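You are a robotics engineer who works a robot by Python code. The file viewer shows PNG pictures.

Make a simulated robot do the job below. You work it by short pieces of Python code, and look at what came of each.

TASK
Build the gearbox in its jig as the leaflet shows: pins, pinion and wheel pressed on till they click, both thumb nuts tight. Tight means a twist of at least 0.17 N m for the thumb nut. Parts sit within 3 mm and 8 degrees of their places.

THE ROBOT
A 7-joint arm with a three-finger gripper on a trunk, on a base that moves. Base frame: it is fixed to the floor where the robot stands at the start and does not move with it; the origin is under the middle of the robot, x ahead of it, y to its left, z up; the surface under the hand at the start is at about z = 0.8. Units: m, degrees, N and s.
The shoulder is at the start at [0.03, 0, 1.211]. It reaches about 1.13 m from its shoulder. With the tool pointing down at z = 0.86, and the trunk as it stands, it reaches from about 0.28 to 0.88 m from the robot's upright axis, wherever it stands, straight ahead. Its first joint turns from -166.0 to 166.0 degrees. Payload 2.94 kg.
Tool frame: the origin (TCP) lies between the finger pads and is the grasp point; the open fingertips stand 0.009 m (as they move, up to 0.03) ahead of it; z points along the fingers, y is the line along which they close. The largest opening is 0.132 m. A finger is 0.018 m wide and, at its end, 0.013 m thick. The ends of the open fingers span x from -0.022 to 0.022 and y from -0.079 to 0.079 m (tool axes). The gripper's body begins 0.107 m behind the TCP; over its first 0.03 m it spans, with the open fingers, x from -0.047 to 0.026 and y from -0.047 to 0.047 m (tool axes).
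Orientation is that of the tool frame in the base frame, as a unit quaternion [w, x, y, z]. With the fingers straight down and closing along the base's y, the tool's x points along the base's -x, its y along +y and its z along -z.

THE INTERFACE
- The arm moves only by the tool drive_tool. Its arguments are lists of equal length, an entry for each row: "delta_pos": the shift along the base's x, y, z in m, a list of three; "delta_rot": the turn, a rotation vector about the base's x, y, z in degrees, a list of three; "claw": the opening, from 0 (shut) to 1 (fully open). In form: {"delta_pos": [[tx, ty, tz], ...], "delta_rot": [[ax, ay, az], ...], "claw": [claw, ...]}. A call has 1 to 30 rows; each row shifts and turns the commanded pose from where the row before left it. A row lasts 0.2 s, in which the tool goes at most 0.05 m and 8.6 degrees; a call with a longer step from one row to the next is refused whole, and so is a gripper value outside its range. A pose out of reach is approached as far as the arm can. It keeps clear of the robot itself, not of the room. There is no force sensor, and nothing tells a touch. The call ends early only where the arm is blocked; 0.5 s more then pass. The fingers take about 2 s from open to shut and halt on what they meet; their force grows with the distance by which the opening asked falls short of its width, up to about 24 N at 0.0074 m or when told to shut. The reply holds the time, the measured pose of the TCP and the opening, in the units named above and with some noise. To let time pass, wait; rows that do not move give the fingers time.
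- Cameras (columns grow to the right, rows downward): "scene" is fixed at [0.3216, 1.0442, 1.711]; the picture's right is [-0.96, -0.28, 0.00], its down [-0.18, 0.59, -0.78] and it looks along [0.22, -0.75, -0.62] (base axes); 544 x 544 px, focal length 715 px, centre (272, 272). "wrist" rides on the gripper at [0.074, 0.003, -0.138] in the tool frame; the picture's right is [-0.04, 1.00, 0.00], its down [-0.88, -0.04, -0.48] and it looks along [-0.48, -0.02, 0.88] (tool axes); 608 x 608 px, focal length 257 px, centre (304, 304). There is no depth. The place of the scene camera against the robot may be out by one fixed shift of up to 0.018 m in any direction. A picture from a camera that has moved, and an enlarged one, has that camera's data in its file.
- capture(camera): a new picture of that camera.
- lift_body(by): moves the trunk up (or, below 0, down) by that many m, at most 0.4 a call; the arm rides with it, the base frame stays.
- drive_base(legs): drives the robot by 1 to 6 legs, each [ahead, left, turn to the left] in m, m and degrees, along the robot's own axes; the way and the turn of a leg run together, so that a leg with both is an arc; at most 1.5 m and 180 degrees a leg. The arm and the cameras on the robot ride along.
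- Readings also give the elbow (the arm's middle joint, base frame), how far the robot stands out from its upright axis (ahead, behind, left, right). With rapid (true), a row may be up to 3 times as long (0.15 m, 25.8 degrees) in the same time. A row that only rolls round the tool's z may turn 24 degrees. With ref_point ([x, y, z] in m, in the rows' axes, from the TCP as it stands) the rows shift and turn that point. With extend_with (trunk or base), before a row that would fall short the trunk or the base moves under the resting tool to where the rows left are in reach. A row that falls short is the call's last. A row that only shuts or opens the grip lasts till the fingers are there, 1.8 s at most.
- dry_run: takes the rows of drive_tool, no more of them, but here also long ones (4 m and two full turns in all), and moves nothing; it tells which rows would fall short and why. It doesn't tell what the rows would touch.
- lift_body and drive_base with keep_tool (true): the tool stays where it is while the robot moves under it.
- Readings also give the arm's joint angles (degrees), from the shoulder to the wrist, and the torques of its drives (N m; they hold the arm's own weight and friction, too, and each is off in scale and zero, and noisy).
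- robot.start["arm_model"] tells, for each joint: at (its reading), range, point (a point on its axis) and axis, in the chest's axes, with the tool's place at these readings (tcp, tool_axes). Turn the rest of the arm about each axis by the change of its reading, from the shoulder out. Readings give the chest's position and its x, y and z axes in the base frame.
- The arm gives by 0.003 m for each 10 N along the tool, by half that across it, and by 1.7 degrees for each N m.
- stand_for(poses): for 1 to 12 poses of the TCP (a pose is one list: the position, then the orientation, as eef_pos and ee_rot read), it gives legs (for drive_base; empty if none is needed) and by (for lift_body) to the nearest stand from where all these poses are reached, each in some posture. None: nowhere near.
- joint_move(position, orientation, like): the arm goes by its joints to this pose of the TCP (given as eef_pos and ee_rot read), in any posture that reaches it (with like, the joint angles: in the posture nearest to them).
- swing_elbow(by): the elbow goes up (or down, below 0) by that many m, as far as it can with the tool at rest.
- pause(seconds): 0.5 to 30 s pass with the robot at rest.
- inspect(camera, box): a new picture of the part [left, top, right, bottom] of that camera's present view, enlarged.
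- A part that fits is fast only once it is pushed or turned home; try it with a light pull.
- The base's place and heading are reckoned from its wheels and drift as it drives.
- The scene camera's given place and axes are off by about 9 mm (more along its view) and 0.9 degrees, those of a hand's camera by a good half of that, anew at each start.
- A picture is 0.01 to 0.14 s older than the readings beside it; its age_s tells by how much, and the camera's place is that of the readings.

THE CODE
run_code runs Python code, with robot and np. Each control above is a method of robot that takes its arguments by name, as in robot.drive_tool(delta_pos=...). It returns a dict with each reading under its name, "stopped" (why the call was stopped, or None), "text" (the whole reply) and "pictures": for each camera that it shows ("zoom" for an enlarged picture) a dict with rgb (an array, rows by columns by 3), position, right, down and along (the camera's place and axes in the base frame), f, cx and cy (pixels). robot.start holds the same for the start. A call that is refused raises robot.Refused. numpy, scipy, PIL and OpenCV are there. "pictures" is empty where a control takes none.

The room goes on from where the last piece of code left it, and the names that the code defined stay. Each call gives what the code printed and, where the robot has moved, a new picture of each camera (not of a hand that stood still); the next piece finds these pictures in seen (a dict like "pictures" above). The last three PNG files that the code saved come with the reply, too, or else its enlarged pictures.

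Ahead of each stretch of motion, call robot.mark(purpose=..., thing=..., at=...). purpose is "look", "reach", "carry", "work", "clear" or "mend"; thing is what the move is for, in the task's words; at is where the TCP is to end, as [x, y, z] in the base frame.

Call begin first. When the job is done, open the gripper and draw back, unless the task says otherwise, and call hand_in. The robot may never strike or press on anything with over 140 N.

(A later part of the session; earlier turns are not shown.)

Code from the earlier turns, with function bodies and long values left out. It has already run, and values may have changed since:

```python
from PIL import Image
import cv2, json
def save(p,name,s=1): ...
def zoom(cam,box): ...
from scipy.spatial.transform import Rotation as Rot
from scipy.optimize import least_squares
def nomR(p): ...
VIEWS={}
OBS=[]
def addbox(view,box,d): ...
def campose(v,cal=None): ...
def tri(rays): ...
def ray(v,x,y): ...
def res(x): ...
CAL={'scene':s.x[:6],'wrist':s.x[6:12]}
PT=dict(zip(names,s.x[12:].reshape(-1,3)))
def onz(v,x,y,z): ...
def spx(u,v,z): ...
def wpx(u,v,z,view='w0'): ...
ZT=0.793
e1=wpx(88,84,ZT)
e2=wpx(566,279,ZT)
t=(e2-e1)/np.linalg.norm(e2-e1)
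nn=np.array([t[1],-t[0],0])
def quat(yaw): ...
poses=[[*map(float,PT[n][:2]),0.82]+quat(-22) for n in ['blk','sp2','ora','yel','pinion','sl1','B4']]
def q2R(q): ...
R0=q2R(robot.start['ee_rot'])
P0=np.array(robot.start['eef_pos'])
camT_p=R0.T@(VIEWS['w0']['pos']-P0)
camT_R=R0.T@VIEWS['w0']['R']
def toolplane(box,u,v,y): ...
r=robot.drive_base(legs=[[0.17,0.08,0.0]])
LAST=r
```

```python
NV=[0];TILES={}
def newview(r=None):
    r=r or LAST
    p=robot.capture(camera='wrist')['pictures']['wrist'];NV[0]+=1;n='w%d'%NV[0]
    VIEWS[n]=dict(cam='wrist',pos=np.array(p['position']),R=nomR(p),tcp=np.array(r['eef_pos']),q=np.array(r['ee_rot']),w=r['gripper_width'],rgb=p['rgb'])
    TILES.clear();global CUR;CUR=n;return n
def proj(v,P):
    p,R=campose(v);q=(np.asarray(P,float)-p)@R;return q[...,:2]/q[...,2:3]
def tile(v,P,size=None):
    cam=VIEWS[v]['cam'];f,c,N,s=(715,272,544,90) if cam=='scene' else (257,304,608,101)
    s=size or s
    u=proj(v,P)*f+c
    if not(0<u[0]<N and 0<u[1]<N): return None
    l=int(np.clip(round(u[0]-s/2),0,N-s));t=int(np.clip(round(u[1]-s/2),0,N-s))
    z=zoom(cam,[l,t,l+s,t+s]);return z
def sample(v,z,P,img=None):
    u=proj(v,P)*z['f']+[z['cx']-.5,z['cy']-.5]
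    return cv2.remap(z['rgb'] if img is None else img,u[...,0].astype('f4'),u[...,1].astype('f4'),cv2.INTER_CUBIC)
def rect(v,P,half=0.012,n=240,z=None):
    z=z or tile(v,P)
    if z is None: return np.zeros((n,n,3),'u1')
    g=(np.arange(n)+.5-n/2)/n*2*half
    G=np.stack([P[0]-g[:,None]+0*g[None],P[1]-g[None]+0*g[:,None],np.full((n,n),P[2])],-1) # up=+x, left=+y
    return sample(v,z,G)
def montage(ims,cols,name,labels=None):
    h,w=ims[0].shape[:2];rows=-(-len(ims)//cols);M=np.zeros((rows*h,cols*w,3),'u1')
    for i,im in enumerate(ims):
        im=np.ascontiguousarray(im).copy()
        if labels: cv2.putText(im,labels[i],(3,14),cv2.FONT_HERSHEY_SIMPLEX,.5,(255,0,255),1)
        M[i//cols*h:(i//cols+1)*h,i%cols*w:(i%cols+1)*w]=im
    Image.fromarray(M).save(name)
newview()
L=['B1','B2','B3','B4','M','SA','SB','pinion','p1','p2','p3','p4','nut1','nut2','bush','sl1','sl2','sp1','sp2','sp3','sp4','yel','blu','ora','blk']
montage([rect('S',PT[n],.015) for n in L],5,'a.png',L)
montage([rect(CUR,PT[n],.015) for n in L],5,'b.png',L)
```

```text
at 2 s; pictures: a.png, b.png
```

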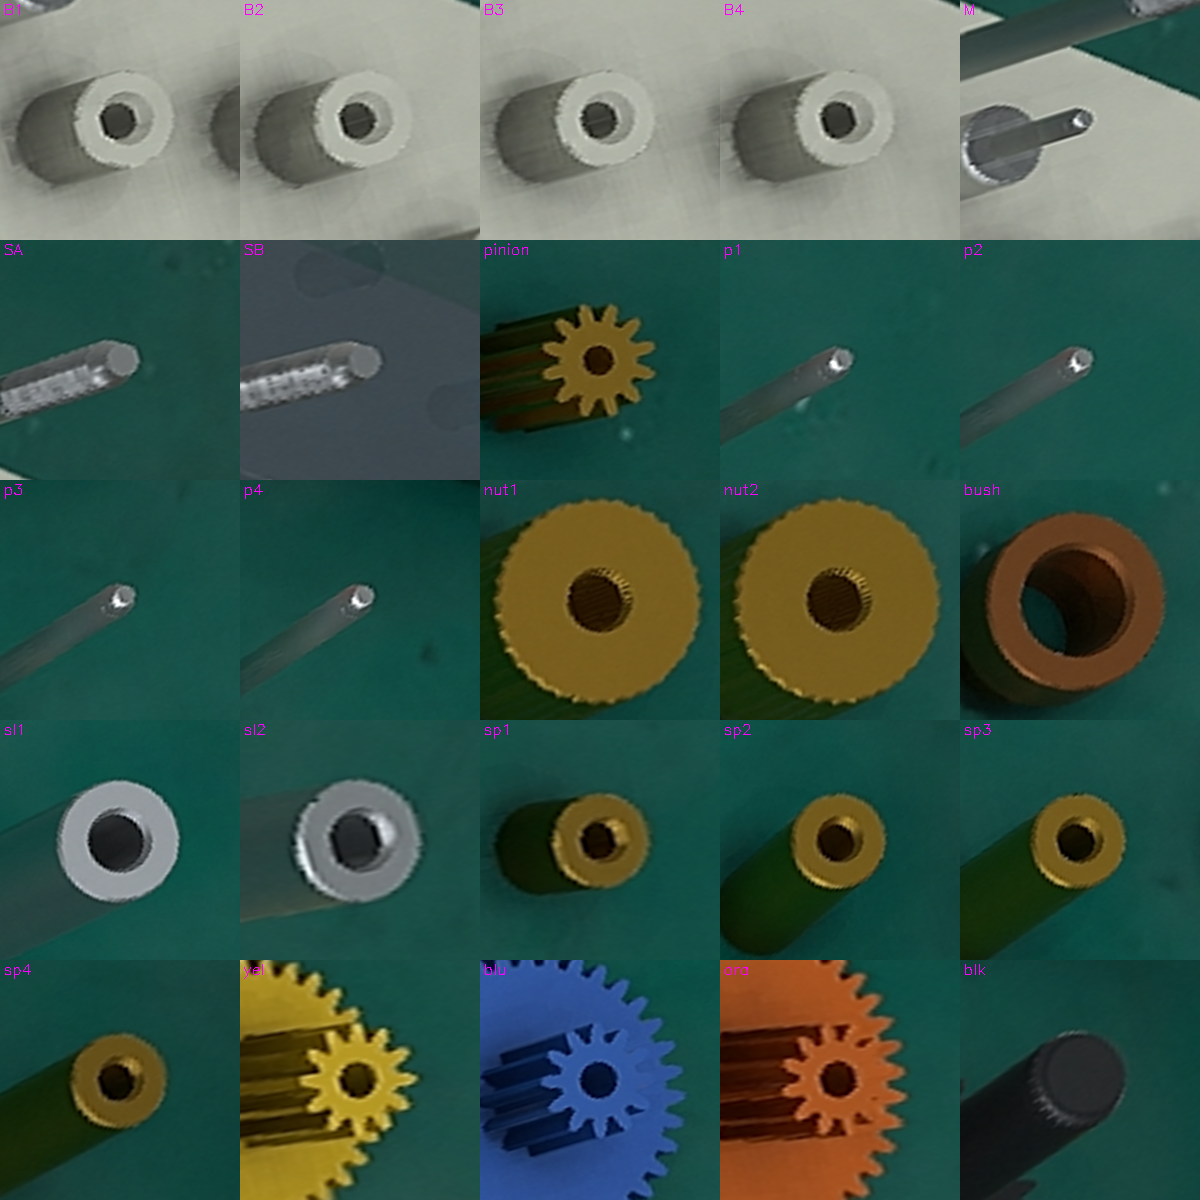

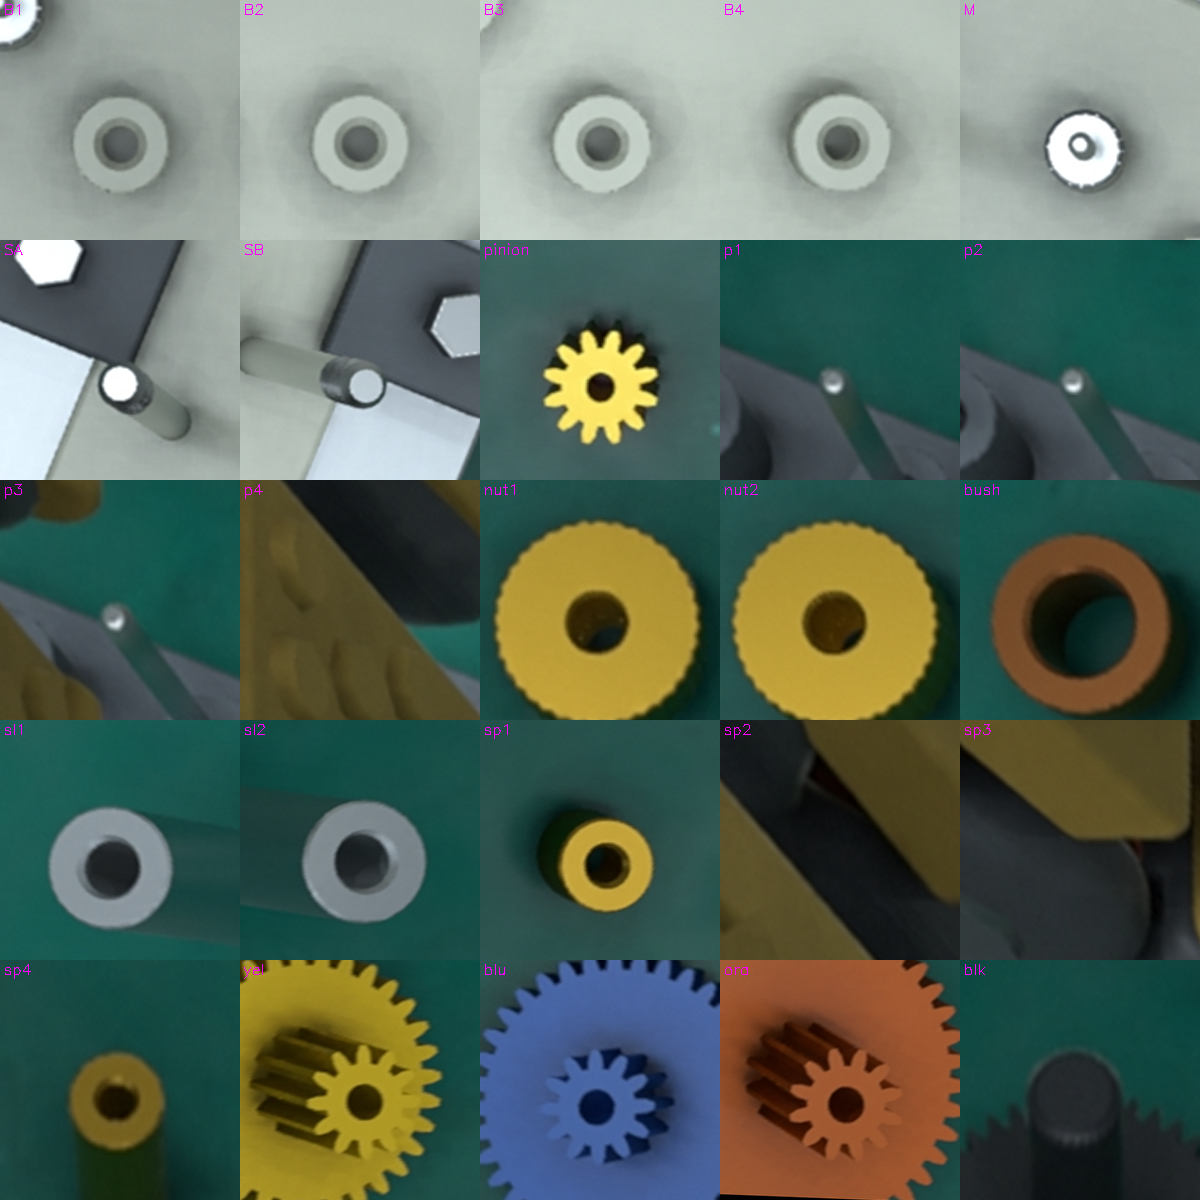

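```python
def fitcircle(im,r_mm,half,search=5,pol=0,tol=0.5,mask=None,c0=None):
    n=im.shape[0];k=n/(2*half*1000);F=cv2.GaussianBlur(im.astype('f4'),(0,0),1.0)
    th=np.linspace(0,2*np.pi,90,endpoint=False)
    if mask is not None: th=th[mask(np.degrees(th))]
    cs,sn=np.cos(th),np.sin(th)
    def S(x,y): return cv2.remap(F,x.astype('f4'),y.astype('f4'),cv2.INTER_LINEAR,borderMode=cv2.BORDER_REPLICATE)
    def G(a,b):
        d=b-a
        return np.linalg.norm(d,axis=-1) if pol==0 else np.maximum(pol*d.sum(-1)/1.7,0)
    g=np.arange(-search*k,search*k+.1,1.0);cx,cy=[a.ravel()+n/2-.5 for a in np.meshgrid(g,g)]
    if c0 is not None: cx=cx+c0[0]*k;cy=cy+c0[1]*k
    r=r_mm*k;e=0.3*k
    sc=np.sqrt(G(S(cx[:,None]+(r-e)*cs,cy[:,None]+(r-e)*sn),S(cx[:,None]+(r+e)*cs,cy[:,None]+(r+e)*sn))).mean(1)
    i=sc.argmax();c=np.array([cx[i],cy[i],r])
    for it in range(2):
        rr=c[2]+np.arange(-tol*k,tol*k+.01,.25)
        gr=G(S(c[0]+(rr[None]-.75)*cs[:,None],c[1]+(rr[None]-.75)*sn[:,None]),S(c[0]+(rr[None]+.75)*cs[:,None],c[1]+(rr[None]+.75)*sn[:,None]))
        j=gr.argmax(1);w=gr.max(1);ok=(j>0)&(j<len(rr)-1)&(w>0.15*np.median(w));re=rr[j]
        X=c[0]+re*cs;Y=c[1]+re*sn
        if ok.sum()<8: return None
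        f=lambda p:np.r_[(np.hypot(X-p[0],Y-p[1])-p[2])[ok],(p[2]-r)*(0.3 if mask is None else 3)]
        c=least_squares(f,c,loss='soft_l1',f_scale=0.08*k).x
    rs=np.abs(f(c)[:-1])/k
    return dict(c=c,k=k,r=c[2]/k,err=float(np.median(rs)),frac=float((rs<0.2).sum()/len(th)),dx=-(c[1]+.5-n/2)/k/1000,dy=-(c[0]+.5-n/2)/k/1000)
# feature: radius mm, polarity
FE={}
for n in ['B1','B2','B3','B4']: FE[n]=(5.9,-1)
for n in ['yel','blu','ora','bad']: FE[n]=(2.2,1)
FE['pinion']=(1.8,1)
for n in ['nut1','nut2']: FE[n]=(12.6,-1)
for n in ['sl1','sl2']: FE[n]=(7.4,-1)
for n in ['sp1','sp2','sp3','sp4']: FE[n]=(5.7,0)
FE['bush']=(10.9,0);FE['wheel']=(22,-1)
def measure(v,L,search=4,name='a.png',add=True,cols=6):
    ims=[];lab=[];out={}
    for n in L:
        P=PT[n];z=tile(v,P)
        if z is None: continue
        r,pol=FE[n];half=(r+search+2)/1000;N=int(half*2*1e4)//2*2
        im=rect(v,P,half,N,z);f=fitcircle(im,r,half,search,pol)
        if f is None: continue
        Q=P+[f['dx'],f['dy'],0];x,y=proj(v,Q);p,R=campose(v);dist=(Q-p)@R[:,2]
        good=f['frac']>0.6
        out[n]=Q
        if add and good:
            OBS[:]=[o for o in OBS if not(o[0]==v and o[1]==n)]
            OBS.append((v,n,x,y,np.hypot(0.00007/dist,0.25/z['f'])))
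        im=cv2.resize(im,(200,200),interpolation=cv2.INTER_CUBIC);s=200/N
        cv2.circle(im,(int(((f['c'][0]+.5)*s-.5)*16),int(((f['c'][1]+.5)*s-.5)*16)),int(f['c'][2]*s*16),(255,0,0) if good else (0,0,255),1,cv2.LINE_AA,4)
        ims.append(im);lab.append('%s r%.2f f%.2f'%(n,f['r'],f['frac']))
        print('%s:(%.2f,%.2f)%s'%(n,f['dx']*1e3,f['dy']*1e3,'' if good else '?'),end=' ')
    print()
    if name and ims: montage(ims,cols,name,lab)
    return out
OBS0=list(OBS)
measure('S',list(FE),3,'a.png');measure(CUR,[n for n in FE if n not in('sp2','sp3')],5,'b.png');
```

```text
B1:(0.04,-0.49) B2:(0.09,-0.41) B3:(0.17,-0.64) B4:(0.19,-0.58) yel:(-0.03,0.24) blu:(-0.03,0.15) ora:(0.05,0.22) bad:(-0.37,0.16) pinion:(-0.07,0.17) nut1:(-0.16,0.27) nut2:(-0.13,0.36) sl1:(-0.18,0.18) sl2:(-0.11,0.22) sp1:(-0.10,-0.13) sp2:(-0.15,0.22) sp3:(-0.14,0.24) sp4:(-0.12,0.15) bush:(-0.20,0.49) wheel:(0.77,1.94)? 
B1:(-3.06,-0.09) B2:(-3.00,-0.04) B3:(-2.99,-0.26) B4:(-2.89,-0.26) yel:(-2.79,-0.58) blu:(-3.43,0.41) ora:(-3.13,-0.78) bad:(-2.80,0.30) pinion:(-3.45,-0.08) nut1:(-2.87,0.37) nut2:(-2.93,0.62) sl1:(-3.51,1.13) sl2:(-2.75,-0.49) sp1:(-3.23,-0.89) sp4:(-2.66,0.41) bush:(-2.95,-0.05) wheel:(-3.44,-2.51)?
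at 2 s; pictures: a.png, b.png
```

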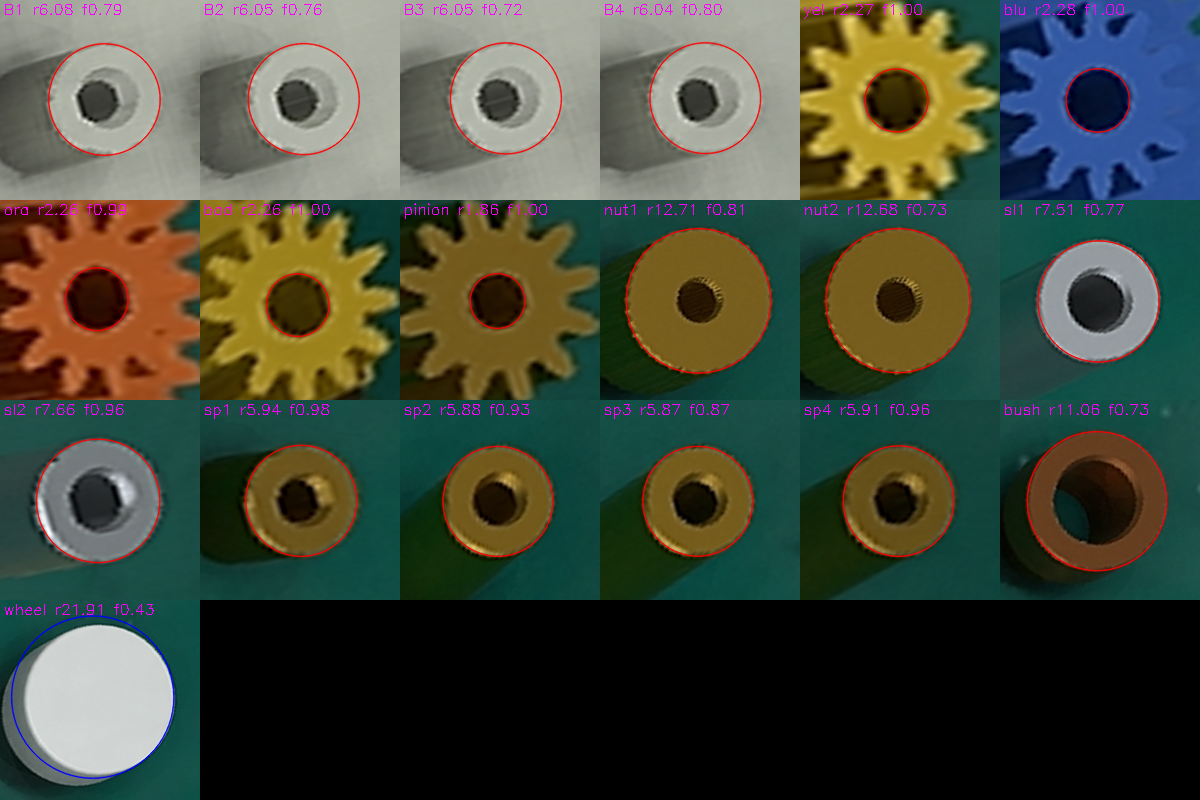

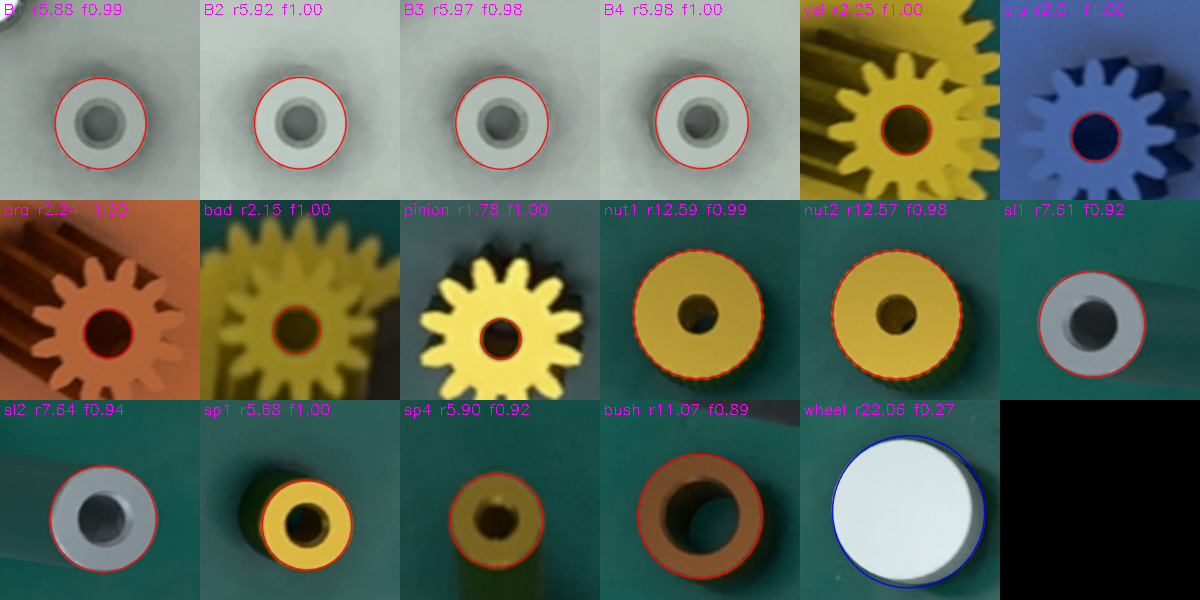

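```python
def Rdown(yaw): return (Rot.from_euler('z',yaw,degrees=True)*Rot.from_quat([0,1,0,0])).as_matrix()
def toolR(v=None):
    v=VIEWS[v or CUR];return v['R']@camT_R.T
def yaw_of(R): return float(np.degrees(np.arctan2(-R[0,1],R[1,1])))
def tilt_of(R): return np.degrees(Rot.from_matrix(R@Rdown(yaw_of(R)).T).as_rotvec())
CMD=dict(p=np.array(LAST['eef_pos']),yaw=yaw_of(toolR()),w=0.132)
LOG=[]
def send(dp,dr,cl,**kw):
    global LAST
    dp=np.array(dp,float);dr=np.array(dr,float)
    r=robot.drive_tool(delta_pos=dp.tolist(),delta_rot=dr.tolist(),claw=[float(np.clip(c/0.132,0,1)) for c in cl],**kw)
    CMD['p']=CMD['p']+dp.sum(0);CMD['yaw']+=dr[:,2].sum();CMD['w']=cl[-1];LAST=r;newview(r)
    e=(np.array(r['eef_pos'])-CMD['p'])*1e3;R=toolR()
    dy=(yaw_of(R)-CMD['yaw']+180)%360-180
    LOG.append((CUR,CMD['p'].copy(),CMD['yaw'],r))
    print('%s t=%.1f pos'%(CUR,r['time_s']),np.array(r['eef_pos']),'err',e.round(1),'yaw %.2f (%+.2f)'%(yaw_of(R),dy),'tilt',tilt_of(R)[:2].round(2),'w %.1f'%(r['gripper_width']*1e3),'tq',r['joint torques'],'STOP:'+str(r['stopped']) if r['stopped'] else '')
    return r
def plan(way,yaw=None,v=0.04,w=7.5,rad=0.03,yawspan=(0,1),acc=0.3):
    P=[CMD['p']]+[np.array(a,float) for a in way];pts=[P[0]]
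    for i in range(1,len(P)-1):
        a,b,c=P[i-1],P[i],P[i+1];la,lc=np.linalg.norm(a-b),np.linalg.norm(c-b)
        ra=min(rad,la*.5);rc=min(rad,lc*.5);A=b+(a-b)/max(la,1e-9)*ra;C=b+(c-b)/max(lc,1e-9)*rc
        pts+=[(1-t)**2*A+2*t*(1-t)*b+t*t*C for t in np.linspace(0,1,12)]
    pts.append(P[-1]);pts=np.array(pts);s=np.r_[0,np.cumsum(np.linalg.norm(np.diff(pts,axis=0),axis=1))];Ls=s[-1]
    g=np.linspace(0,1,600);D=np.stack([np.interp(g*Ls,s,pts[:,k]) for k in range(3)],1)
    dyaw=0 if yaw is None else yaw-CMD['yaw'];Y=dyaw*np.clip((g-yawspan[0])/(yawspan[1]-yawspan[0]),0,1)
    tt=np.r_[0,np.cumsum(np.maximum(np.linalg.norm(np.diff(D,axis=0),axis=1)/v,np.abs(np.diff(Y))/w)+1e-9)];T=tt[-1]
    n=1
    while True:
        sp=np.minimum(1,acc*np.minimum(np.arange(n)+1,n-np.arange(n)))
        if sp.sum()>=T: break
        n+=1
    k=np.r_[0,np.cumsum(sp)]/sp.sum()*T
    Q=np.stack([np.interp(k,tt,D[:,j]) for j in range(3)],1);y=np.interp(k,tt,Y)
    dr=np.zeros((n,3));dr[:,2]=np.diff(y)
    return np.diff(Q,axis=0),dr,np.interp(k,tt,g)[1:]
def go(way,yaw=None,w=None,wfrom=0.0,tilt=None,dry=False,**kw):
    dp,dr,g=plan(way,yaw,**kw)
    if tilt is not None: dr[-min(2,len(dr)):,:2]+=np.array(tilt)[:2]/min(2,len(dr))
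    cl=[CMD['w'] if (w is None or a<wfrom) else w for a in g]
    if dry: print(len(dp),robot.dry_run(delta_pos=dp[:30].tolist(),delta_rot=dr[:30].tolist(),claw=[c/0.132 for c in cl[:30]])['text']);return
    for i in range(0,len(dp),30): r=send(dp[i:i+30],dr[i:i+30],cl[i:i+30])
    return r
print(CMD,tilt_of(toolR()))
robot.mark(purpose='reach',thing='pin',at=[0.798,0.182,0.86])
go([[0.735,0.125,1.02]],yaw=-56,w=0.06);
```

```text
{'p': array([0.6695, 0.0684, 1.1298]), 'yaw': 0.27301381481367254, 'w': 0.132} [-0.0749  0.203  -0.0001]
w2 t=5.5 pos [0.7318 0.1239 1.0227] err [-3.2 -1.1  2.7] yaw -55.73 (+0.27) tilt [-0.28  0.24] w 60.4 tq [-1.51, -23.98, -21.8, -9.05, -0.02, -0.2, -0.12]
at 5 s; pictures: scene, wrist
```

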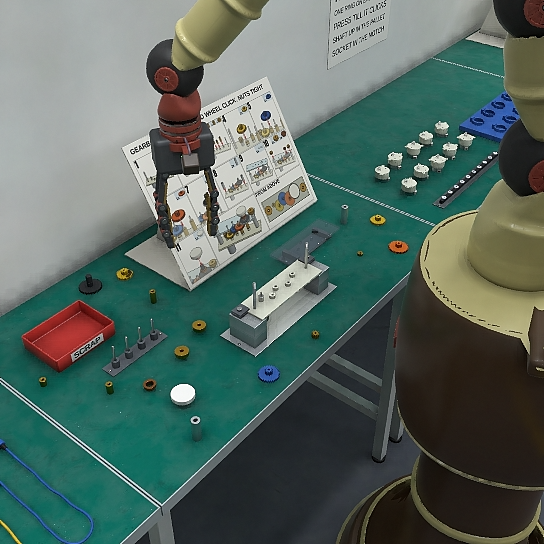

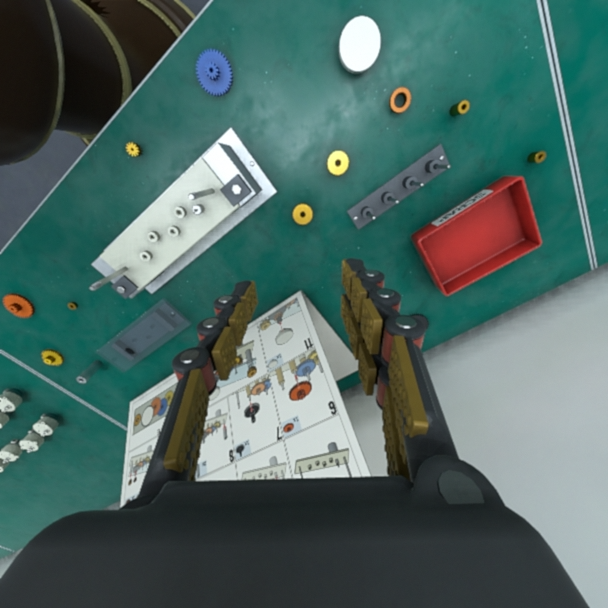

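```python
FE['wheel']=(19.8,-1)
measure('S',['wheel'],3,None);
def quickshift(v,L):
    # coarse image alignment from big features
    return measure(v,L,14,'a.png',add=False)
o=quickshift(CUR,['nut1','nut2','wheel','bush','sp3','sp2'])
```

```text
wheel:(0.05,0.18) 
Traceback (most recent call last):
  File "code16", line 6, in quickshift
    return measure(v,L,14,'a.png',add=False)
  File "code14", line 41, in measure
    im=rect(v,P,half,N,z);f=fitcircle(im,r,half,search,pol)
                            ~~~~~~~~~^^^^^^^^^^^^^^^^^^^^^^
  File "code14", line 14, in fitcircle
    sc=np.sqrt(G(S(cx[:,None]+(r-e)*cs,cy[:,None]+(r-e)*sn),S(cx[:,None]+(r+e)*cs,cy[:,None]+(r+e)*sn))).mean(1)
                 ~^^^^^^^^^^^^^^^^^^^^^^^^^^^^^^^^^^^^^^^^^
  File "code14", line 7, in S
    def S(x,y): return cv2.remap(F,x.astype('f4'),y.astype('f4'),cv2.INTER_LINEAR,borderMode=cv2.BORDER_REPLICATE)
                       ~~~~~~~~~^^^^^^^^^^^^^^^^^^^^^^^^^^^^^^^^^^^^^^^^^^^^^^^^^^^^^^^^^^^^^^^^^^^^^^^^^^^^^^^^^^
cv2.error: OpenCV(4.12.0) /io/opencv/modules/imgproc/src/imgwarp.cpp:1713: error: (-215:Assertion failed) dst.cols < SHRT_MAX && dst.rows < SHRT_MAX && src.cols < SHRT_MAX && src.rows < SHRT_MAX in function 'remap'
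at 5 s; pictures: 127_zoom.png, 128_zoom.png
```

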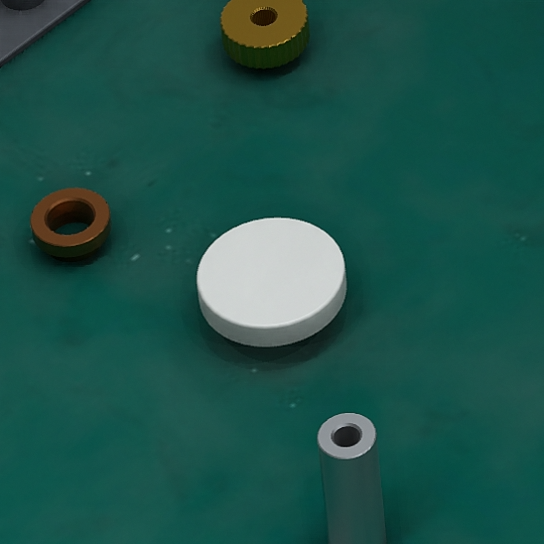

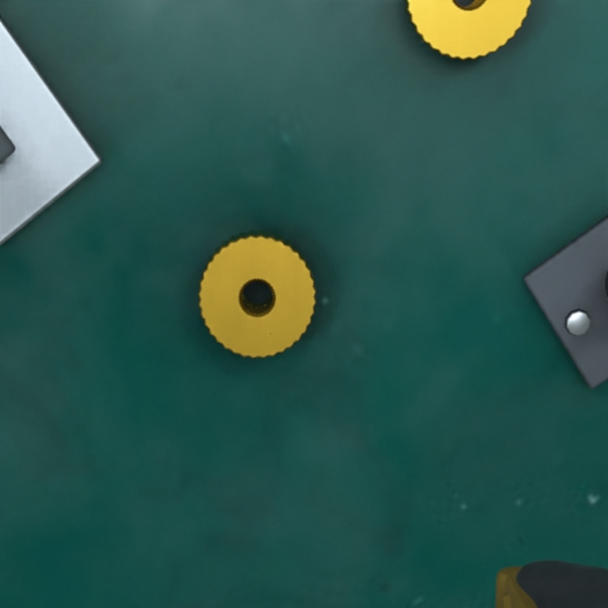

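```python
def fitcircle(im,r_mm,half,search=5,pol=0,tol=0.5,mask=None,c0=None):
    n=im.shape[0];k=n/(2*half*1000);F=cv2.GaussianBlur(im.astype('f4'),(0,0),1.0)
    th=np.linspace(0,2*np.pi,90,endpoint=False)
    if mask is not None: th=th[mask(np.degrees(th))]
    cs,sn=np.cos(th),np.sin(th)
    def S(x,y): return cv2.remap(F,x.astype('f4'),y.astype('f4'),cv2.INTER_LINEAR,borderMode=cv2.BORDER_REPLICATE)
    def G(a,b):
        d=b-a
        return np.linalg.norm(d,axis=-1) if pol==0 else np.maximum(pol*d.sum(-1)/1.7,0)
    g=np.linspace(-search*k,search*k,int(min(2*search*k+1,121)));cx,cy=[a.ravel()+n/2-.5 for a in np.meshgrid(g,g)]
    if c0 is not None: cx=cx+c0[0]*k;cy=cy+c0[1]*k
    r=r_mm*k;e=0.3*k
    sc=np.sqrt(G(S(cx[:,None]+(r-e)*cs,cy[:,None]+(r-e)*sn),S(cx[:,None]+(r+e)*cs,cy[:,None]+(r+e)*sn))).mean(1)
    i=sc.argmax();c=np.array([cx[i],cy[i],r])
    for it in range(2):
        rr=c[2]+np.arange(-tol*k,tol*k+.01,.25)
        gr=G(S(c[0]+(rr[None]-.75)*cs[:,None],c[1]+(rr[None]-.75)*sn[:,None]),S(c[0]+(rr[None]+.75)*cs[:,None],c[1]+(rr[None]+.75)*sn[:,None]))
        j=gr.argmax(1);w=gr.max(1);ok=(j>0)&(j<len(rr)-1)&(w>0.15*np.median(w));re=rr[j]
        X=c[0]+re*cs;Y=c[1]+re*sn
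        if ok.sum()<8: return None
        f=lambda p:np.r_[(np.hypot(X-p[0],Y-p[1])-p[2])[ok],(p[2]-r)*(0.3 if mask is None else 3)]
        c=least_squares(f,c,loss='soft_l1',f_scale=0.08*k).x
    rs=np.abs(f(c)[:-1])/k
    return dict(c=c,k=k,r=c[2]/k,err=float(np.median(rs)),frac=float((rs<0.2).sum()/len(th)),dx=-(c[1]+.5-n/2)/k/1000,dy=-(c[0]+.5-n/2)/k/1000)
measure(CUR,['nut1','nut2','wheel','bush','sp3','sp2','sp1','sl2','blu','pinion','yel','ora'],13,'a.png');
```

```text
nut1:(-9.77,-4.74) nut2:(-9.79,-4.12) wheel:(-9.68,-4.79) bush:(-9.42,-4.19) sp3:(-9.33,-2.95) sp2:(-8.36,-2.88) sp1:(-11.21,-7.14) sl2:(-10.71,-7.73) blu:(-11.11,-4.40) pinion:(-11.26,-5.32) yel:(-10.88,-7.55) ora:(-11.39,-7.26)
at 5 s; pictures: a.png
```

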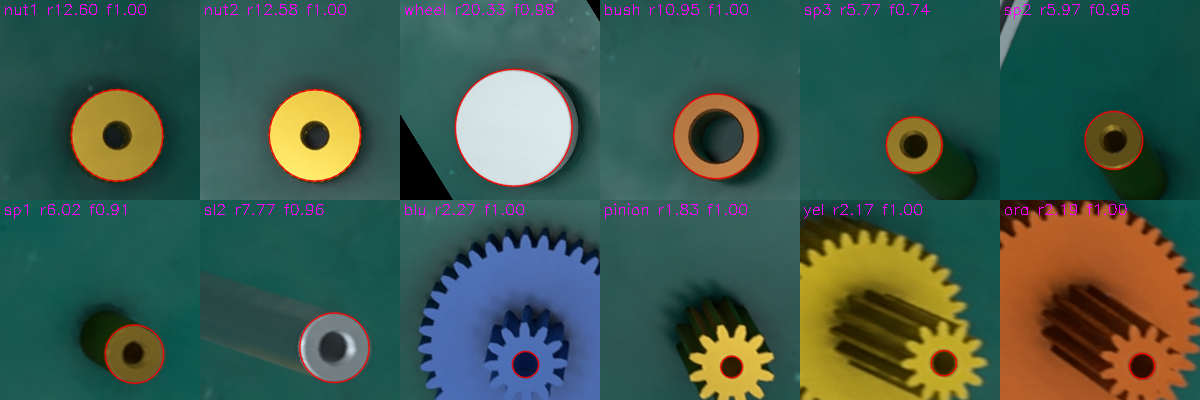

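```python
from scipy.sparse import lil_matrix
OBS[:]=[o for o in OBS if not(o[0]=='w0' and o[1] in('B1','B2','B3','B4','sp1','sl1','sl2','sp4','nut1'))]
USEDELTA=[True]
def campose(v,cal=None,dv=None):
    if isinstance(v,str): v=VIEWS[v]
    d=(cal or CAL)[v['cam']]
    p=v['pos']+v['R']@d[:3]; R=v['R']@Rot.from_rotvec(d[3:6]).as_matrix()
    dv=v.get('d') if dv is None else dv
    if dv is not None:
        c=v.get('tcp',v['pos']);Q=Rot.from_rotvec(dv[3:]).as_matrix();p=c+dv[:3]+Q@(p-c);R=Q@R
    return p,R
def toolpose(v=None):
    v=VIEWS[v or CUR];R=v['R']@camT_R.T;p=v['tcp'].copy();dv=v.get('d')
    if dv is not None: p=p+dv[:3];R=Rot.from_rotvec(dv[3:]).as_matrix()@R
    return p,R
SAMEZ=[('B1','B2'),('B1','B3'),('B1','B4'),('SA','SB'),('sl1','sl2'),('yel','ora'),('yel','blu'),('yel','bad'),('p1','p2'),('nut1','nut2')]
SP,SR=0.0002,0.001
def BA(verbose=True,show=()):
    global CAL
    cnt={}
    for o in OBS: cnt.setdefault(o[1],set()).add(o[0])
    names=sorted(n for n in cnt if len(cnt[n])>1);ix={n:i for i,n in enumerate(names)}
    ob=[o for o in OBS if o[1] in ix];vs=sorted({o[0] for o in ob if o[0]!='S'},key=lambda s:int(s[1:]));allv=['S']+vs
    vi=np.array([allv.index(o[0]) for o in ob]);pi=np.array([ix[o[1]] for o in ob]);xy=np.array([o[2:4] for o in ob]);sg=np.array([o[4] for o in ob])
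    vp=np.array([VIEWS[v]['pos'] for v in allv]);vR=np.array([VIEWS[v]['R'] for v in allv]);vc=np.array([VIEWS[v].get('tcp',VIEWS[v]['pos']) for v in allv])
    pri=np.array([[.005,.005,SP*3,SR*2,SR*2,.01] if v=='w0' else [SP]*3+[SR]*3 for v in vs]);nv=len(vs)
    sz=[(ix[a],ix[b]) for a,b in SAMEZ if a in ix and b in ix]
    def res(x):
        d=np.vstack([x[:6],np.tile(x[6:12],(nv,1))]);dv=np.vstack([np.zeros(6),x[12:12+6*nv].reshape(-1,6)]);P=x[12+6*nv:].reshape(-1,3)
        p=vp+np.einsum('nij,nj->ni',vR,d[:,:3]);R=vR@Rot.from_rotvec(d[:,3:]).as_matrix();Q=Rot.from_rotvec(dv[:,3:]).as_matrix()
        p=vc+dv[:,:3]+np.einsum('nij,nj->ni',Q,p-vc);R=Q@R
        q=np.einsum('nji,nj->ni',R[vi],P[pi]-p[vi]);r=(q[:,:2]/q[:,2:]-xy)/sg[:,None]
        r=r/np.sqrt(np.sqrt(1+(r*r).sum(1,keepdims=True)/6))
        return np.r_[r.ravel(),x[:3]/.015,x[3:6]/.012,x[6:9]/.004,x[9:12]/.007,(dv[1:]/pri).ravel(),[(P[a,2]-P[b,2])/.0002 for a,b in sz]]
    x0=np.r_[CAL['scene'],CAL['wrist'],np.concatenate([VIEWS[v].get('d',np.zeros(6)) for v in vs]),np.concatenate([PT[n] for n in names])]
    x=x0.copy()
    for it in range(12):
        r=res(x);J=np.stack([(res(x+1e-7*e)-r)/1e-7 for e in np.eye(len(x))],1);H=J.T@J;dx=-np.linalg.solve(H,J.T@r);x=x+dx
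        if np.abs(dx).max()<3e-6: break
    sd=np.sqrt(np.diag(np.linalg.inv(H)));r=res(x)
    CAL={'scene':x[:6],'wrist':x[6:12]}
    for i,v in enumerate(vs): VIEWS[v]['d']=x[12+6*i:18+6*i]
    for n in names: PT[n]=x[12+6*nv+3*ix[n]:][:3].copy()
    ro=np.hypot(*r[:2*len(ob)].reshape(-1,2).T)
    if verbose:
        print('rms %.2f'%np.sqrt((ro**2).mean()/2),'out',[(ob[i][0],ob[i][1],round(ro[i],1)) for i in np.where(ro>3)[0]])
        print('scene',(x[:6]*1e3).round(2),'wrist',(x[6:12]*1e3).round(2),'sd',(sd[6:12]*1e3).round(2),'cam in tool',((camT_p+camT_R@x[6:9])*1e3).round(2))
        for v in vs[-3:]: print(v,(VIEWS[v]['d']*1e3).round(2))
        for n in show: print(n,PT[n],(sd[12+6*nv+3*ix[n]:][:3]*1e3).round(2))
BA()
measure(CUR,['B1','B2','B3','B4','sp3','sp2','nut1','nut2'],2,'a.png');BA(show=['B1','B4','p1','nut1','sp2','sp3','wheel'])
```

```text
rms 5.97 out [('w1', 'B1', np.float64(8.8)), ('w1', 'B2', np.float64(8.8)), ('w1', 'B3', np.float64(8.9)), ('w1', 'B4', np.float64(8.9)), ('w1', 'yel', np.float64(9.9)), ('w1', 'blu', np.float64(9.3)), ('w1', 'ora', np.float64(10.8)), ('w1', 'bad', np.float64(6.1)), ('w1', 'pinion', np.float64(9.6)), ('w1', 'nut1', np.float64(7.7)), ('w1', 'nut2', np.float64(7.9)), ('w1', 'sl1', np.float64(9.8)), ('w1', 'sl2', np.float64(9.5)), ('w1', 'sp1', np.float64(9.8)), ('w1', 'sp4', np.float64(6.9)), ('w1', 'bush', np.float64(7.6)), ('w2', 'nut1', np.float64(16.4)), ('w2', 'nut2', np.float64(16.5)), ('w2', 'wheel', np.float64(17.2)), ('w2', 'bush', np.float64(16.4)), ('w2', 'sp3', np.float64(15.9)), ('w2', 'sp2', np.float64(15.0)), ('w2', 'sp1', np.float64(17.4)), ('w2', 'sl2', np.float64(17.4)), ('w2', 'blu', np.float64(18.0)), ('w2', 'pinion', np.float64(18.1)), ('w2', 'yel', np.float64(17.2)), ('w2', 'ora', np.float64(18.0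))]
scene [-0.46  8.36  1.93  4.89  0.49 -0.86] wrist [ 0.74 -1.02 -1.18 -1.17  0.38 -0.02] sd [1.21 2.17 3.43 1.73 2.86 4.81] cam in tool [  74.33    3.93 -138.86]
w0 [ 0.04 -0.44  0.22  0.9   0.75  0.23]
w1 [-0.   -0.   -0.03 -0.19 -0.24 -0.1 ]
w2 [ 0.    0.    0.01 -0.05  0.02  0.1 ]
B1:(-1.79,-1.51)? B2:(-1.47,-2.12)? B3:(-1.93,-1.86)? B4:(-1.84,-1.54)? sp3:(-1.25,-0.87)? sp2:(-0.87,-1.37)? nut1:(0.32,-2.11)? nut2:(-1.52,-1.04)? 
rms 5.66 out [('w1', 'B1', np.float64(7.9)), ('w1', 'B2', np.float64(7.9)), ('w1', 'B3', np.float64(8.1)), ('w1', 'B4', np.float64(8.0)), ('w1', 'yel', np.float64(9.0)), ('w1', 'blu', np.float64(8.3)), ('w1', 'ora', np.float64(9.8)), ('w1', 'bad', np.float64(5.4)), ('w1', 'pinion', np.float64(8.6)), ('w1', 'nut1', np.float64(6.9)), ('w1', 'nut2', np.float64(7.0)), ('w1', 'sl1', np.float64(8.8)), ('w1', 'sl2', np.float64(8.7)), ('w1', 'sp1', np.float64(9.0)), ('w1', 'sp4', np.float64(6.1)), ('w1', 'bush', np.float64(6.8)), ('w2', 'nut1', np.float64(15.7)), ('w2', 'nut2', np.float64(15.8)), ('w2', 'wheel', np.float64(16.5)), ('w2', 'bush', np.float64(15.7)), ('w2', 'sp3', np.float64(15.3)), ('w2', 'sp2', np.float64(14.4)), ('w2', 'sp1', np.float64(16.8)), ('w2', 'sl2', np.float64(16.8)), ('w2', 'blu', np.float64(17.3)), ('w2', 'pinion', np.float64(17.4)), ('w2', 'yel', np.float64(16.6)), ('w2', 'ora', np.float64(17.4))]
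scene [ 0.35  8.22  2.6   4.92  0.43 -0.86] wrist [ 0.78 -1.36 -1.4  -1.41  0.26  0.13] sd [1.19 2.15 3.43 1.69 2.84 4.8 ] cam in tool [  74.73    3.98 -138.89]
w0 [-0.2  -0.36  0.27  0.9   0.88  0.46]
w1 [-0.   -0.   -0.04 -0.2  -0.3  -0.13]
w2 [ 0.    0.    0.01 -0.03  0.01  0.12]
B1 [0.607  0.0789 0.8593] [1.06 1.05 4.53]
B4 [0.5885 0.0074 0.8593] [1.13 1.14 4.54]
p1 [0.8009 0.1885 0.8435] [1.12 1.07 4.56]
nut1 [0.7298 0.1425 0.8072] [0.89 0.84 4.67]
sp2 [0.9361 0.3471 0.8062] [2.07 2.05 4.61]
sp3 [0.8191 0.3297 0.8132] [1.75 1.8  4.58]
wheel [0.6929 0.3119 0.812 ] [1.64 1.74 4.59]
at 5 s; pictures: a.png
```

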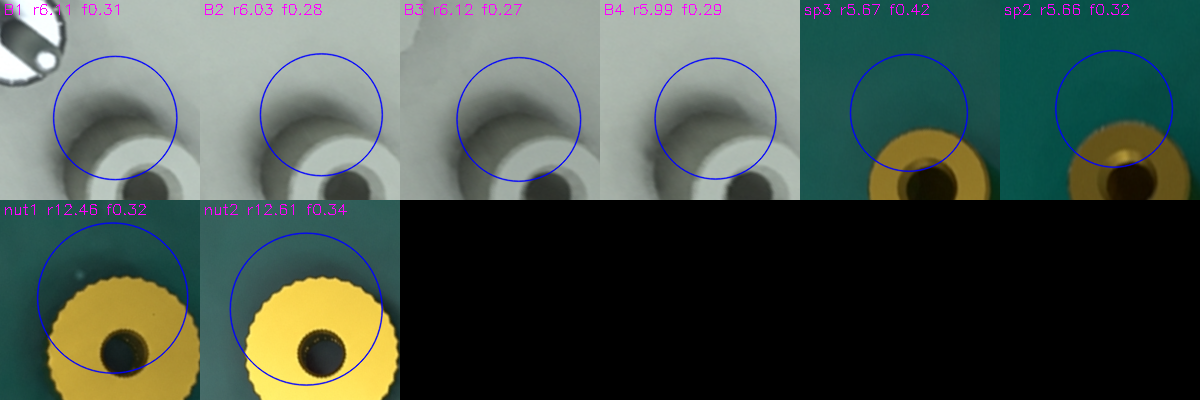

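```python
def BA(verbose=True,show=()):
    global CAL
    cnt={}
    for o in OBS: cnt.setdefault(o[1],set()).add(o[0])
    names=sorted(n for n in cnt if len(cnt[n])>1);ix={n:i for i,n in enumerate(names)}
    ob=[o for o in OBS if o[1] in ix];vs=sorted({o[0] for o in ob if o[0]!='S'},key=lambda s:int(s[1:]));allv=['S']+vs
    vi=np.array([allv.index(o[0]) for o in ob]);pi=np.array([ix[o[1]] for o in ob]);xy=np.array([o[2:4] for o in ob]);sg=np.array([o[4] for o in ob])
    vp=np.array([VIEWS[v]['pos'] for v in allv]);vR=np.array([VIEWS[v]['R'] for v in allv]);vc=np.array([VIEWS[v].get('tcp',VIEWS[v]['pos']) for v in allv])
    pri=np.array([[.005,.005,SP*3,SR*2,SR*2,.01] if v=='w0' else [SP]*3+[SR]*3 for v in vs]);nv=len(vs)
    sz=[(ix[a],ix[b]) for a,b in SAMEZ if a in ix and b in ix];no=2*len(ob)
    def res(x):
        d=np.vstack([x[:6],np.tile(x[6:12],(nv,1))]);dv=np.vstack([np.zeros(6),x[12:12+6*nv].reshape(-1,6)]);P=x[12+6*nv:].reshape(-1,3)
        p=vp+np.einsum('nij,nj->ni',vR,d[:,:3]);R=vR@Rot.from_rotvec(d[:,3:]).as_matrix();Q=Rot.from_rotvec(dv[:,3:]).as_matrix()
        p=vc+dv[:,:3]+np.einsum('nij,nj->ni',Q,p-vc);R=Q@R
        q=np.einsum('nji,nj->ni',R[vi],P[pi]-p[vi]);r=(q[:,:2]/q[:,2:]-xy)/sg[:,None]
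        return np.r_[r.ravel(),x[:3]/.015,x[3:6]/.012,x[6:9]/.004,x[9:12]/.007,(dv[1:]/pri).ravel(),[(P[a,2]-P[b,2])/.0002 for a,b in sz]]
    x=np.r_[CAL['scene'],CAL['wrist'],np.concatenate([VIEWS[v].get('d',np.zeros(6)) for v in vs]),np.concatenate([PT[n] for n in names])]
    for it in range(9):
        r=res(x);W=np.ones(len(r))
        if it>=2: W[:no]=np.repeat(1/np.sqrt(1+(r[:no].reshape(-1,2)**2).sum(1)/6),2)
        if it<3: J0=np.stack([(res(x+1e-7*e)-r)/1e-7 for e in np.eye(len(x))],1)
        J=J0*W[:,None];H=J.T@J;x=x-np.linalg.solve(H,J.T@(r*W))
    sd=np.sqrt(np.diag(np.linalg.inv(H)));r=res(x)
    CAL={'scene':x[:6],'wrist':x[6:12]}
    for i,v in enumerate(vs): VIEWS[v]['d']=x[12+6*i:18+6*i]
    for n in names: PT[n]=x[12+6*nv+3*ix[n]:][:3].copy()
    ro=np.hypot(*r[:no].reshape(-1,2).T)
    if verbose:
        print('rms %.2f'%np.sqrt((ro**2).mean()/2),'out',[(ob[i][0],ob[i][1],round(float(ro[i]),1)) for i in np.where(ro>3)[0]])
        print('scene',(x[:6]*1e3).round(2),'wrist',(x[6:12]*1e3).round(2),'sd',(sd[6:12]*1e3).round(2),'cam in tool',((camT_p+camT_R@x[6:9])*1e3).round(2))
        for v in vs[-3:]: print(v,(VIEWS[v]['d']*1e3).round(2))
        for n in show: print(n,PT[n],(sd[12+6*nv+3*ix[n]:][:3]*1e3).round(2))
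BA()
measure(CUR,['B1','B2','B3','B4','sp3','sp2','nut1','nut2'],2,'a.png');BA(show=['B1','B4','p1','nut1','sp2','sp3','wheel'])
```

```text
rms 0.24 out []
scene [ 6.18  6.4  11.3   4.23 -0.08 -1.02] wrist [ 3.81 -4.79 -3.58 -0.71  1.11  0.93] sd [0.97 1.94 3.4  0.96 2.62 4.69] cam in tool [  78.65    7.19 -139.18]
w0 [-0.39  0.41  0.43  0.93  0.1   1.15]
w1 [-0.01 -0.01 -0.06 -0.5  -0.65 -0.12]
w2 [0.02 0.01 0.01 0.54 0.05 0.09]
B1:(-0.09,0.02) B2:(0.04,0.08) B3:(0.02,0.06) B4:(0.02,0.05) sp3:(0.00,-0.00) sp2:(0.01,-0.00) nut1:(0.00,-0.02) nut2:(-0.01,0.01) 
rms 0.25 out []
scene [ 6.14  6.41 11.27  4.25 -0.08 -1.06] wrist [ 3.88 -4.74 -3.56 -0.65  1.04  0.85] sd [0.95 1.94 3.4  0.95 2.61 4.69] cam in tool [  78.58    7.26 -139.18]
w0 [-0.4   0.38  0.44  0.94  0.06  1.14]
w1 [-0.01 -0.01 -0.06 -0.53 -0.7  -0.12]
w2 [0.02 0.01 0.01 0.6  0.06 0.09]
B1 [0.6006 0.0823 0.8651] [0.59 0.9  4.02]
B4 [0.5824 0.0118 0.8651] [0.6  0.98 4.02]
p1 [0.7921 0.1906 0.8495] [0.98 0.69 4.04]
nut1 [0.7218 0.1453 0.8139] [0.7  0.51 4.06]
sp2 [0.9255 0.3475 0.8128] [1.8  1.33 4.05]
sp3 [0.8099 0.3302 0.8199] [1.62 0.97 4.05]
wheel [0.6857 0.3117 0.8176] [1.51 0.94 4.05]
at 5 s; pictures: a.png
```

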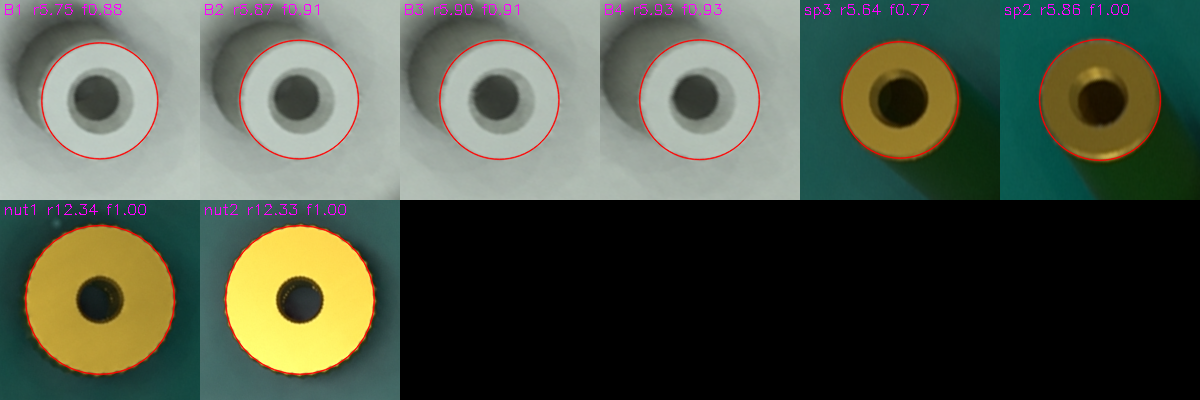

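```python
def sync():
    p,R=toolpose();CMD['p']=p;CMD['yaw']+=(yaw_of(R)-CMD['yaw']+180)%360-180
def tx(yaw): return Rdown(yaw)[:,0]
def ty(yaw): return Rdown(yaw)[:,1]
UZ=np.array([0,0,1.])
U=PT['SB']-PT['SA'];U[2]=0;print(np.linalg.norm(U));U/=np.linalg.norm(U);V=np.array([-U[1],U[0],0]);print(U,V)
YA=float(np.degrees(np.arctan2(U[1],U[0])));print(YA)
sync()
t=PT['p1']-0.0065*tx(YA);t[2]=0.900
robot.mark(purpose='reach',thing='pin',at=[float(t[0]),float(t[1]),0.865])
go([t+0.035*UZ,t],yaw=YA,w=0.018,tilt=-tilt_of(toolpose()[1]),yawspan=(0,.85));
```

```text
0.15233984527377478
[-0.3803 -0.9249  0.    ] [ 0.9249 -0.3803  0.    ]
-112.35105446490904
w3 t=8.1 pos [0.7891 0.1854 0.8999] err [-0.6  0.8 -0.1] yaw -112.56 (-0.21) tilt [ 0.44 -0.26] w 18.3 tq [-1.14, -30.75, -22.67, -7.65, -0.1, -0.37, -0.19]
at 8 s; pictures: scene, wrist
```

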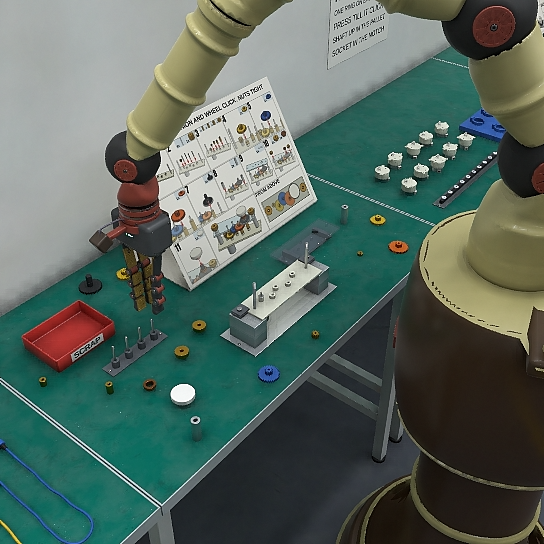

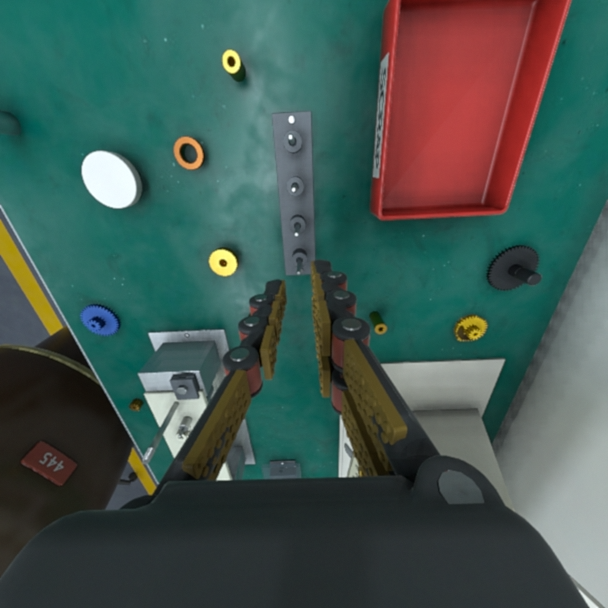

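```python
FE['wheel']=(19.9,-1);FE['nut1']=FE['nut2']=(12.35,-1)
for n in ['B1','B2','B3','B4']: FE[n]=(5.85,-1)
measure(CUR,['nut2','wheel','bush','sp3','sp4','bad','blu','pinion'],3,None);BA(show=['B1','B4','p1','nut1','sp2','sp3','wheel'])
def look(cam,P,size=None,name=None,marks=(),s=2):
    v='S' if cam=='scene' else CUR
    z=tile(v,np.array(P),size);im=cv2.resize(z['rgb'],None,fx=s,fy=s,interpolation=cv2.INTER_CUBIC)
    for m in marks:
        m=np.array(m,float);u=(proj(v,m)*z['f']+[z['cx'],z['cy']])*s-.5
        if m.ndim==1: cv2.drawMarker(im,(int(round(u[0])),int(round(u[1]))),(255,0,255),cv2.MARKER_CROSS,9,1)
        else: cv2.polylines(im,[np.round(u*16).astype('i4')],False,(255,0,255),1,cv2.LINE_AA,4)
    if name: Image.fromarray(im).save(name)
    z['s']=s;z['v']=v;z['im']=im;return z
def zray(z,u,v): return ray(z['v'],(u/z['s']-z['cx'])/z['f'],(v/z['s']-z['cy'])/z['f'])
def T2W(p): c,R=toolpose();return c+np.asarray(p,float)@R.T
def W2T(p): c,R=toolpose();return (np.asarray(p,float)-c)@R
zs=look('scene',T2W([0,0,.035]),90,'a.png',[PT['p1'],T2W([0,0,0])]);zw=look('wrist',T2W([0,0,.028]),101,'b.png',[PT['p1'],PT['p2']])
```

```text
nut2:(-0.70,-0.15) wheel:(-0.90,0.29) bush:(-0.60,0.34) sp3:(-0.36,0.63) sp4:(0.04,-0.48) bad:(0.49,-0.71) blu:(-1.13,-0.23) pinion:(-0.93,-0.54) 
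rms 0.26 out []
scene [ 6.89  5.18 15.66  4.4  -1.19 -1.59] wrist [ 3.92 -4.19 -3.54 -1.22  1.38  0.1 ] sd [0.68 1.85 3.39 0.72 1.95 3.48] cam in tool [  78.1     7.27 -139.43]
w1 [ 0.05 -0.02 -0.17 -0.54 -0.59  0.22]
w2 [-0.09  0.08  0.3   1.09  0.22  0.42]
w3 [ 0.03 -0.06 -0.17 -0.53  0.37 -0.66]
B1 [0.6013 0.0822 0.8668] [0.3  0.71 3.88]
B4 [0.5833 0.012  0.8669] [0.42 0.78 3.88]
p1 [0.792  0.1903 0.8514] [0.56 0.42 3.9 ]
nut1 [0.722  0.1451 0.8159] [0.32 0.31 3.89]
sp2 [0.9246 0.3467 0.8149] [1.06 0.73 3.89]
sp3 [0.8095 0.3294 0.8219] [0.98 0.43 3.89]
wheel [0.6858 0.3108 0.8196] [0.91 0.52 3.89]
at 8 s; pictures: a.png, b.png
```

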